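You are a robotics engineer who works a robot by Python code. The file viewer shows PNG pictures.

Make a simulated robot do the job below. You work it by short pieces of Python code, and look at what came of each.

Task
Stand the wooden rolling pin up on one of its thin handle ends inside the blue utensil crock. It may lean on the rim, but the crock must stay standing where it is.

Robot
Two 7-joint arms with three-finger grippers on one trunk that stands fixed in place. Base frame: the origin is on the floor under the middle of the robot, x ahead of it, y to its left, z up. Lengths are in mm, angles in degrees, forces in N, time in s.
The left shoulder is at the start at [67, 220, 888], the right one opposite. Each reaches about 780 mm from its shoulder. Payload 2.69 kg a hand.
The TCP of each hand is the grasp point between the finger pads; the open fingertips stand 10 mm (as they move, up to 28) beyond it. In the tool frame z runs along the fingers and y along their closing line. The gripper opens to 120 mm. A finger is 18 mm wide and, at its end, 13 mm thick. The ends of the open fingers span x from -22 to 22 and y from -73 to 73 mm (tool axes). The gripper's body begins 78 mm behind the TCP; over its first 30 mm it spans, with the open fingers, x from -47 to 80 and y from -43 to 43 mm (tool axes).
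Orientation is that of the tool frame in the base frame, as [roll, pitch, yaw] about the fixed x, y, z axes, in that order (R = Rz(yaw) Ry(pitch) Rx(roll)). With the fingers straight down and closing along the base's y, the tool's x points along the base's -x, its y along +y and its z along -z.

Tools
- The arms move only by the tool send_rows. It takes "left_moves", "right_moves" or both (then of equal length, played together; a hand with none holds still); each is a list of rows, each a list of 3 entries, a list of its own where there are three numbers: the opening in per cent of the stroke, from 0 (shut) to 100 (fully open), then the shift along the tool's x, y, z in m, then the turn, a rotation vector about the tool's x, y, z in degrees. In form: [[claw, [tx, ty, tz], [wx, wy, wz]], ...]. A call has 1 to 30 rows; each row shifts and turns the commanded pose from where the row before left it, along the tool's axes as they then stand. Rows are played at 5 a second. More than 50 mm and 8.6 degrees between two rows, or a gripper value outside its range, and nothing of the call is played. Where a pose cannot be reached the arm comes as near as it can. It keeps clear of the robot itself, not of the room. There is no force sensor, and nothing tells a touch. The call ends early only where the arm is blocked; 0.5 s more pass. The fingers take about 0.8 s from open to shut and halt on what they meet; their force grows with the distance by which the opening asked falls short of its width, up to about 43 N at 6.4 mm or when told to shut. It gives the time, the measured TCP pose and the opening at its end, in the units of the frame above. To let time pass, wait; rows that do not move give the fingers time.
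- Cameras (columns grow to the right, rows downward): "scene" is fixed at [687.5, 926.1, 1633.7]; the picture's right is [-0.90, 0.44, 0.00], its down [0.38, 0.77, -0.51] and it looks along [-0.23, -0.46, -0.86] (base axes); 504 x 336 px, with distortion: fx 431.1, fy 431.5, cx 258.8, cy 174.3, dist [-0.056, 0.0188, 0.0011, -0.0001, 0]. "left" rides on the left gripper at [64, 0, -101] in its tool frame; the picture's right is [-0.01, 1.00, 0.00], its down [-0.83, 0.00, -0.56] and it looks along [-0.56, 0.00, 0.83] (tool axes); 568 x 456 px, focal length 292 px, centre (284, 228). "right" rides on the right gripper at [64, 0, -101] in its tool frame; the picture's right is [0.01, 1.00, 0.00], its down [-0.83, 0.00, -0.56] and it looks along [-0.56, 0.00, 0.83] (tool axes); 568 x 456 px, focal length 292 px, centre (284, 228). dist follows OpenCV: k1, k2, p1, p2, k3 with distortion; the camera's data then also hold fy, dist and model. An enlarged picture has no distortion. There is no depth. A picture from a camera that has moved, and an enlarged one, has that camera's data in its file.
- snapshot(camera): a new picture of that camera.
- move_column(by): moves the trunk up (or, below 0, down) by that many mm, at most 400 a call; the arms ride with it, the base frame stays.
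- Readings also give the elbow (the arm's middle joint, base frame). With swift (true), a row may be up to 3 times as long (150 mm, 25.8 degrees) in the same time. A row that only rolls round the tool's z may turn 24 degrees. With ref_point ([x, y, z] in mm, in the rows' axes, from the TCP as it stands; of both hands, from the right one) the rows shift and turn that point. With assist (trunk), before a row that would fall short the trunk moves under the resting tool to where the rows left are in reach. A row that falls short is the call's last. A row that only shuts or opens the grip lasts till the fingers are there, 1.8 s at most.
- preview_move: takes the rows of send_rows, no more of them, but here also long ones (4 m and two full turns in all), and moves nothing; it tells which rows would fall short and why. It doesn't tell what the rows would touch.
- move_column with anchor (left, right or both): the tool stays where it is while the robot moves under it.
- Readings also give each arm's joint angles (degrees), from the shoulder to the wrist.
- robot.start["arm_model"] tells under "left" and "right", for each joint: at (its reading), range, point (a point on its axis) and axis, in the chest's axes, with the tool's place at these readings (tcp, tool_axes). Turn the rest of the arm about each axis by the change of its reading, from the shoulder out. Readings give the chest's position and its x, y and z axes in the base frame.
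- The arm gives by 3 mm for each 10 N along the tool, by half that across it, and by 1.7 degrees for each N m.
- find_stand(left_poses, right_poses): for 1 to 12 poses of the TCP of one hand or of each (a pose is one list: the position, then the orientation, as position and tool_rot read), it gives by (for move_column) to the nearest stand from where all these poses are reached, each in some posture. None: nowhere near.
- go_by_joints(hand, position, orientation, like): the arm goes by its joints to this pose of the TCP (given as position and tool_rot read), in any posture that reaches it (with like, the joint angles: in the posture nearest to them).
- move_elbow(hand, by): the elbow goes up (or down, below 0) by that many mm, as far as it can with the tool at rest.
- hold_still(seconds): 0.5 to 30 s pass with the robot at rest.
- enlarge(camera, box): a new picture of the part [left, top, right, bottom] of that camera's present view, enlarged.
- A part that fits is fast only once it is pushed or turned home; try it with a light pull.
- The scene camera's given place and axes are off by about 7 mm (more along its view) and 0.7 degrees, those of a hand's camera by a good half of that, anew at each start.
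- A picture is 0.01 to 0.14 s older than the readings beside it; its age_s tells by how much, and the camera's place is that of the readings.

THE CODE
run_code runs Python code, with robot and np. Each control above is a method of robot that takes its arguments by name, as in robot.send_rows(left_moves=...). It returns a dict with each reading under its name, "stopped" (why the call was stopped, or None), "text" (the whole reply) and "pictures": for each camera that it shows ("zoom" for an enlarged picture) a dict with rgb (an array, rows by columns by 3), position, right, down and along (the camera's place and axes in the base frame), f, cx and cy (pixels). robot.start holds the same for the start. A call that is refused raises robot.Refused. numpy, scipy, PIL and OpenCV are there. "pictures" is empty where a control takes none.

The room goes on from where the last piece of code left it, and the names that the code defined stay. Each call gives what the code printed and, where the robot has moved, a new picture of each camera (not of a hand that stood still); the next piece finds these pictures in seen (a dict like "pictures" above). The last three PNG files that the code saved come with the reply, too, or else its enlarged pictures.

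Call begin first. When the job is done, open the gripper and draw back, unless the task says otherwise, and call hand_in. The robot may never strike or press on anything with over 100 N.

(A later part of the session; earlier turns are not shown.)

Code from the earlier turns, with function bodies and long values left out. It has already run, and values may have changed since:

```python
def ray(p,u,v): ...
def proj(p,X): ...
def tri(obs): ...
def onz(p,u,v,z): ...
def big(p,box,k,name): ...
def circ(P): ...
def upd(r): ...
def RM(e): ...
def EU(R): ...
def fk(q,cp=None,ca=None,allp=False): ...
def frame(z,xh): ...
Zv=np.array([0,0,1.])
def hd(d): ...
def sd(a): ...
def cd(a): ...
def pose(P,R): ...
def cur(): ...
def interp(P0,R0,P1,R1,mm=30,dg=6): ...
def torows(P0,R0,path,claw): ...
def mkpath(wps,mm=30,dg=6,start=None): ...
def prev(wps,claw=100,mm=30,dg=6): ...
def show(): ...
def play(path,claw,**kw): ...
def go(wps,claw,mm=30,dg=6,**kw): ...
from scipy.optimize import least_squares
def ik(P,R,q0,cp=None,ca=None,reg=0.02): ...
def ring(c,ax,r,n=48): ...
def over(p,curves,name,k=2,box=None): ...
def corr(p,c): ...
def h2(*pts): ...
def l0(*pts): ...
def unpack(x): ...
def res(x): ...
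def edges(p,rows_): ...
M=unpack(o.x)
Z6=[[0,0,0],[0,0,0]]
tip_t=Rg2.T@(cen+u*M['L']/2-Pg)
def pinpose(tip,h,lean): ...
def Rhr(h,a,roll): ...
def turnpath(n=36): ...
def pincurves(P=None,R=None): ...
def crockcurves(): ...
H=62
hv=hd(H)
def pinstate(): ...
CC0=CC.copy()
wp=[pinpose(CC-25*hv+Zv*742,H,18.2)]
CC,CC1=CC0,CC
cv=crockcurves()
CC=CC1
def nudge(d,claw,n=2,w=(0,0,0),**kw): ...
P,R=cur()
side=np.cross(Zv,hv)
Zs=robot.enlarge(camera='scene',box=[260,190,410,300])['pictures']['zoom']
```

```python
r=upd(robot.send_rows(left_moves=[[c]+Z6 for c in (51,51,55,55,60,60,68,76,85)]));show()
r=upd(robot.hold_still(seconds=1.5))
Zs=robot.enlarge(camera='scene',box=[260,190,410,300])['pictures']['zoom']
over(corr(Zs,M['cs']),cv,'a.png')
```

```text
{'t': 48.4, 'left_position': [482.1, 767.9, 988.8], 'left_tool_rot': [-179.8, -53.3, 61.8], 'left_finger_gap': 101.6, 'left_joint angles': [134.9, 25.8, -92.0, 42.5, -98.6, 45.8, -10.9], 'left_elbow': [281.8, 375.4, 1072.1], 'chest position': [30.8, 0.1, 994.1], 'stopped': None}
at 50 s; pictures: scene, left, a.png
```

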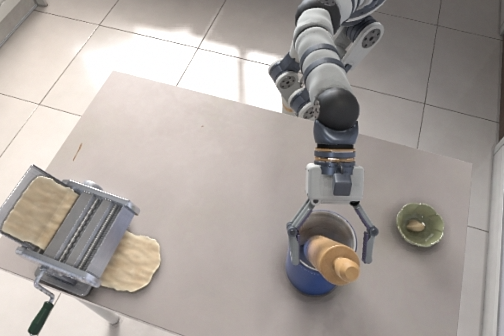

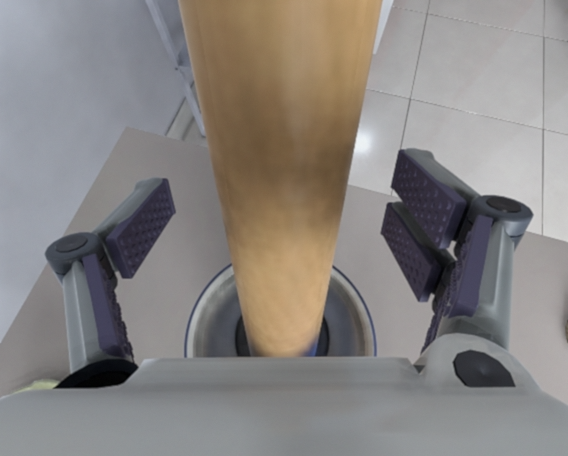

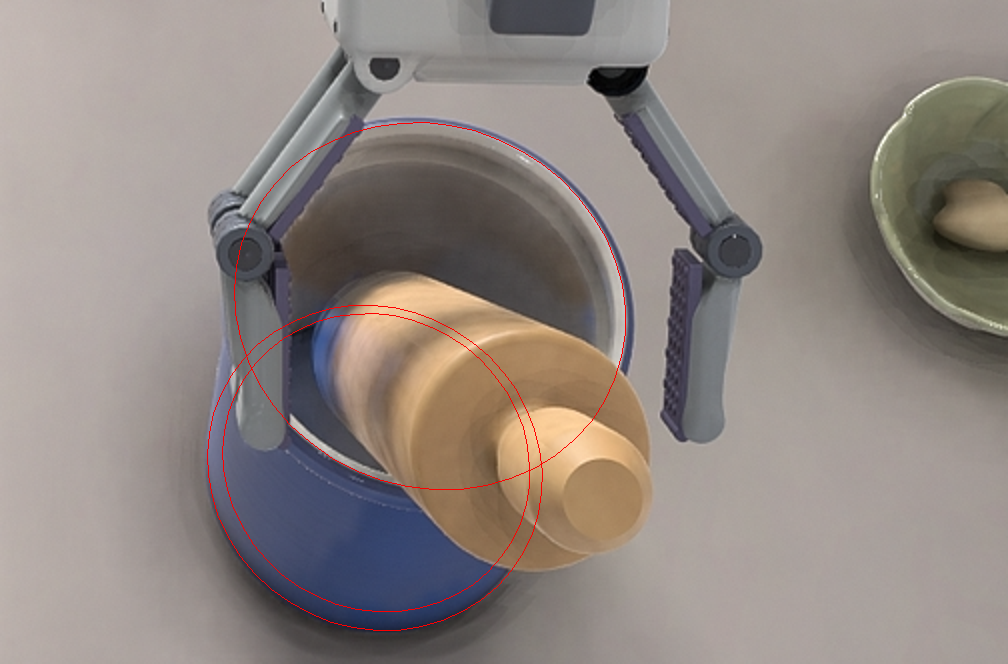

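```python
P,R=cur()
wp=[(P-R[:,2]*90,R),(P-R[:,2]*90-hv*100+Zv*10,R)]
prev(wp,100,mm=18)
r=go(wp,100,mm=18)
Za=robot.enlarge(camera='scene',box=[260,190,410,300])['pictures']['zoom']
r=upd(robot.hold_still(seconds=5))
Zs=robot.enlarge(camera='scene',box=[260,190,410,300])['pictures']['zoom']
over(corr(Zs,M['cs']),cv,'a.png')
print('diff',np.abs(Za['rgb'].astype(float)-Zs['rgb']).mean())
```

```text
11 rows; every row is in reach
{'t': 52.6, 'left_position': [399.4, 617.1, 1051.8], 'left_tool_rot': [-179.8, -53.5, 61.9], 'left_finger_gap': 119.4, 'left_joint angles': [148.3, -10.7, -93.5, 98.0, -94.0, 48.3, -38.2], 'left_elbow': [287.3, 195.8, 1149.9], 'chest position': [30.8, 0.2, 994.1], 'stopped': None}
err [-1.9  1.2 -0.8] [ 0.2 -0.1  0.1]
diff 0.8579835213871359
at 58 s; pictures: scene, left, a.png
```

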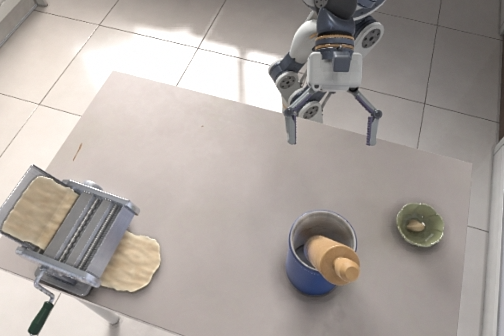

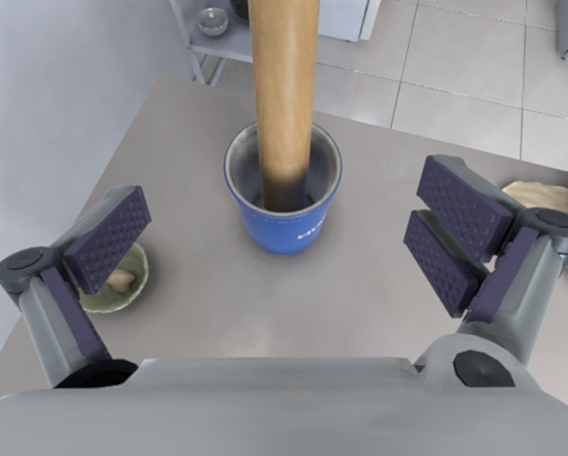

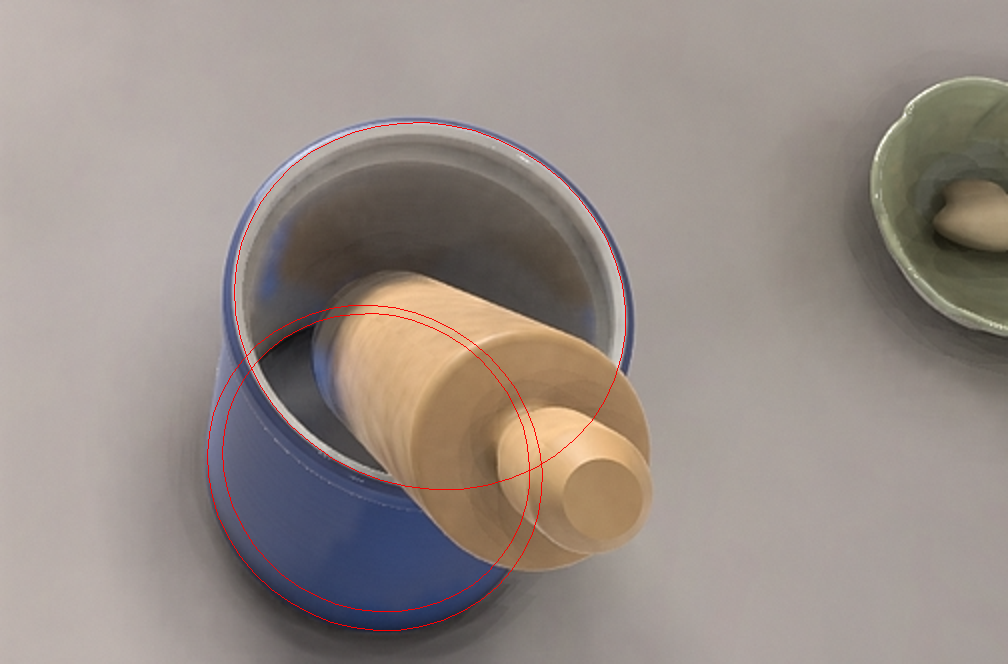

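```python
Vs=corr(Zs,M['cs']);Lf=corr(seen['left'],M['ch'])
def rf(x):
    tip=x[:3];e=Zv*cd(x[3])+hd(x[4])*sd(x[3]);hl=(M['L']-M['Lb'])/2;out=[]
    for t,(a,b) in((M['L'],(603,499)),(M['L']-hl,(531,452))):
        out+=list(proj(Vs,tip+e*t)[0]*2-[a,b])
    for V,pts in((Vs,h2((420,274),(560,336),(330,408),(425,512))),(Lf,[(250,5),(320,5),(259,170),(309,170)])):
        for a,b in pts:
            o_,d=ray(V,a,b);n=np.cross(d,e);n/=np.linalg.norm(n);out.append(3*(abs(n@(tip-o_))-M['r']))
    return out
f=least_squares(rf,[435,682,748,26,62]);print(f.x,np.round(f.fun,1),'tip from crock centre',np.linalg.norm(f.x[:2]-CC0[:2]).round(1))
```

```text
[441.3 691.7 771.9  24.9  60.7] [-0.2  2.2 -0.7 -1.7 -0.7 -5.2 -2.2 -3.6 -3.  -0.5  2.4  3.3] tip from crock centre 34.2
at 58 s; pictures: none, as the robot has not moved
```

```python
P,R=cur()
wp=[(P-hv*40+Zv*40,frame(hd(62)*cd(2)-Zv*sd(2),Zv))]
prev(wp,100,mm=18,dg=5)
r=go(wp,100,mm=18,dg=5)
Le=robot.snapshot(camera='left')['pictures']['left']
big(Le,(0,0,568,456),2,'a.png')
```

```text
7 rows; every row is in reach
{'t': 60.1, 'left_position': [381.2, 579.0, 1091.7], 'left_tool_rot': [-178.4, -87.9, 60.3], 'left_finger_gap': 119.4, 'left_joint angles': [102.8, -14.9, -125.9, 126.4, -38.0, 58.2, -48.5], 'left_elbow': [333.1, 165.6, 949.0], 'chest position': [29.0, -0.5, 999.1], 'stopped': None}
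err [ 0.7 -2.8  0.1] [-0.1  0.1 -0.1]
at 60 s; pictures: scene, left, a.png
```

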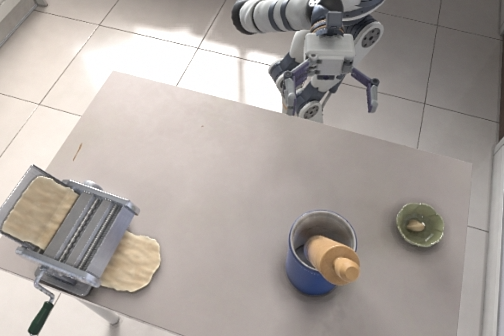

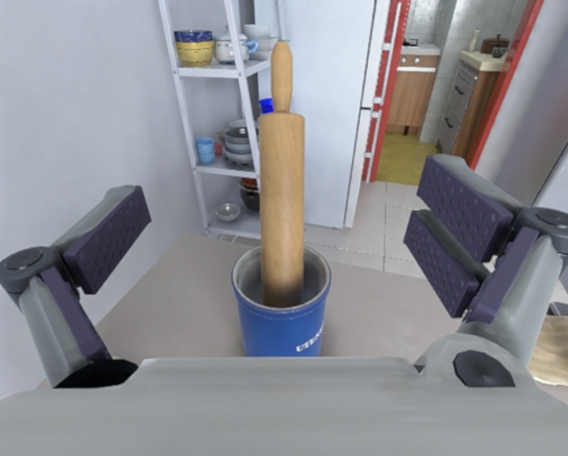

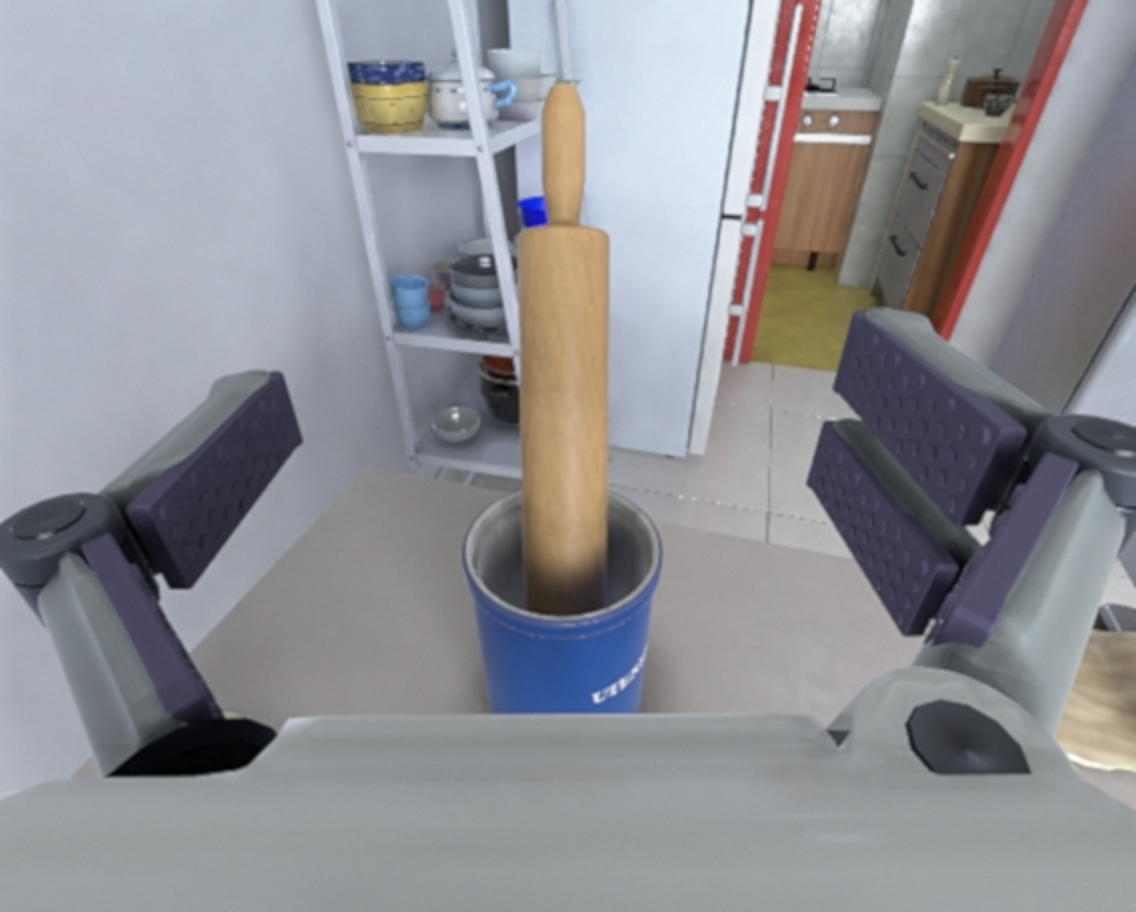

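```python
Ve=corr(Le,M['ch'])
print(tri([(Vs,603/2,499/2),(Ve,563/2,86/2)]))
def rg(x):
    e=Zv*cd(x[3])+hd(x[4])*sd(x[3])
    return list(rf(x))+list(2*(proj(Ve,x[:3]+e*M['L'])[0]*2-[563,86]))
f=least_squares(rg,[435,682,748,26,62]);print(f.x,np.round(f.fun,1),np.linalg.norm(f.x[:2]-CC0[:2]).round(1))
```

```text
(array([ 523. ,  842. , 1135.3]), [1.5, 1.5])
[438.2 682.9 755.2  25.4  62.1] [-4.2  2.8 -5.8 -3.  -1.3 -2.3 -2.8 -3.1 -6.7  4.   3.1  2.5 -7.2 -2.1] 43.4
at 60 s; pictures: none, as the robot has not moved
```

Request:
hand_in()

```text
Handed in.
```

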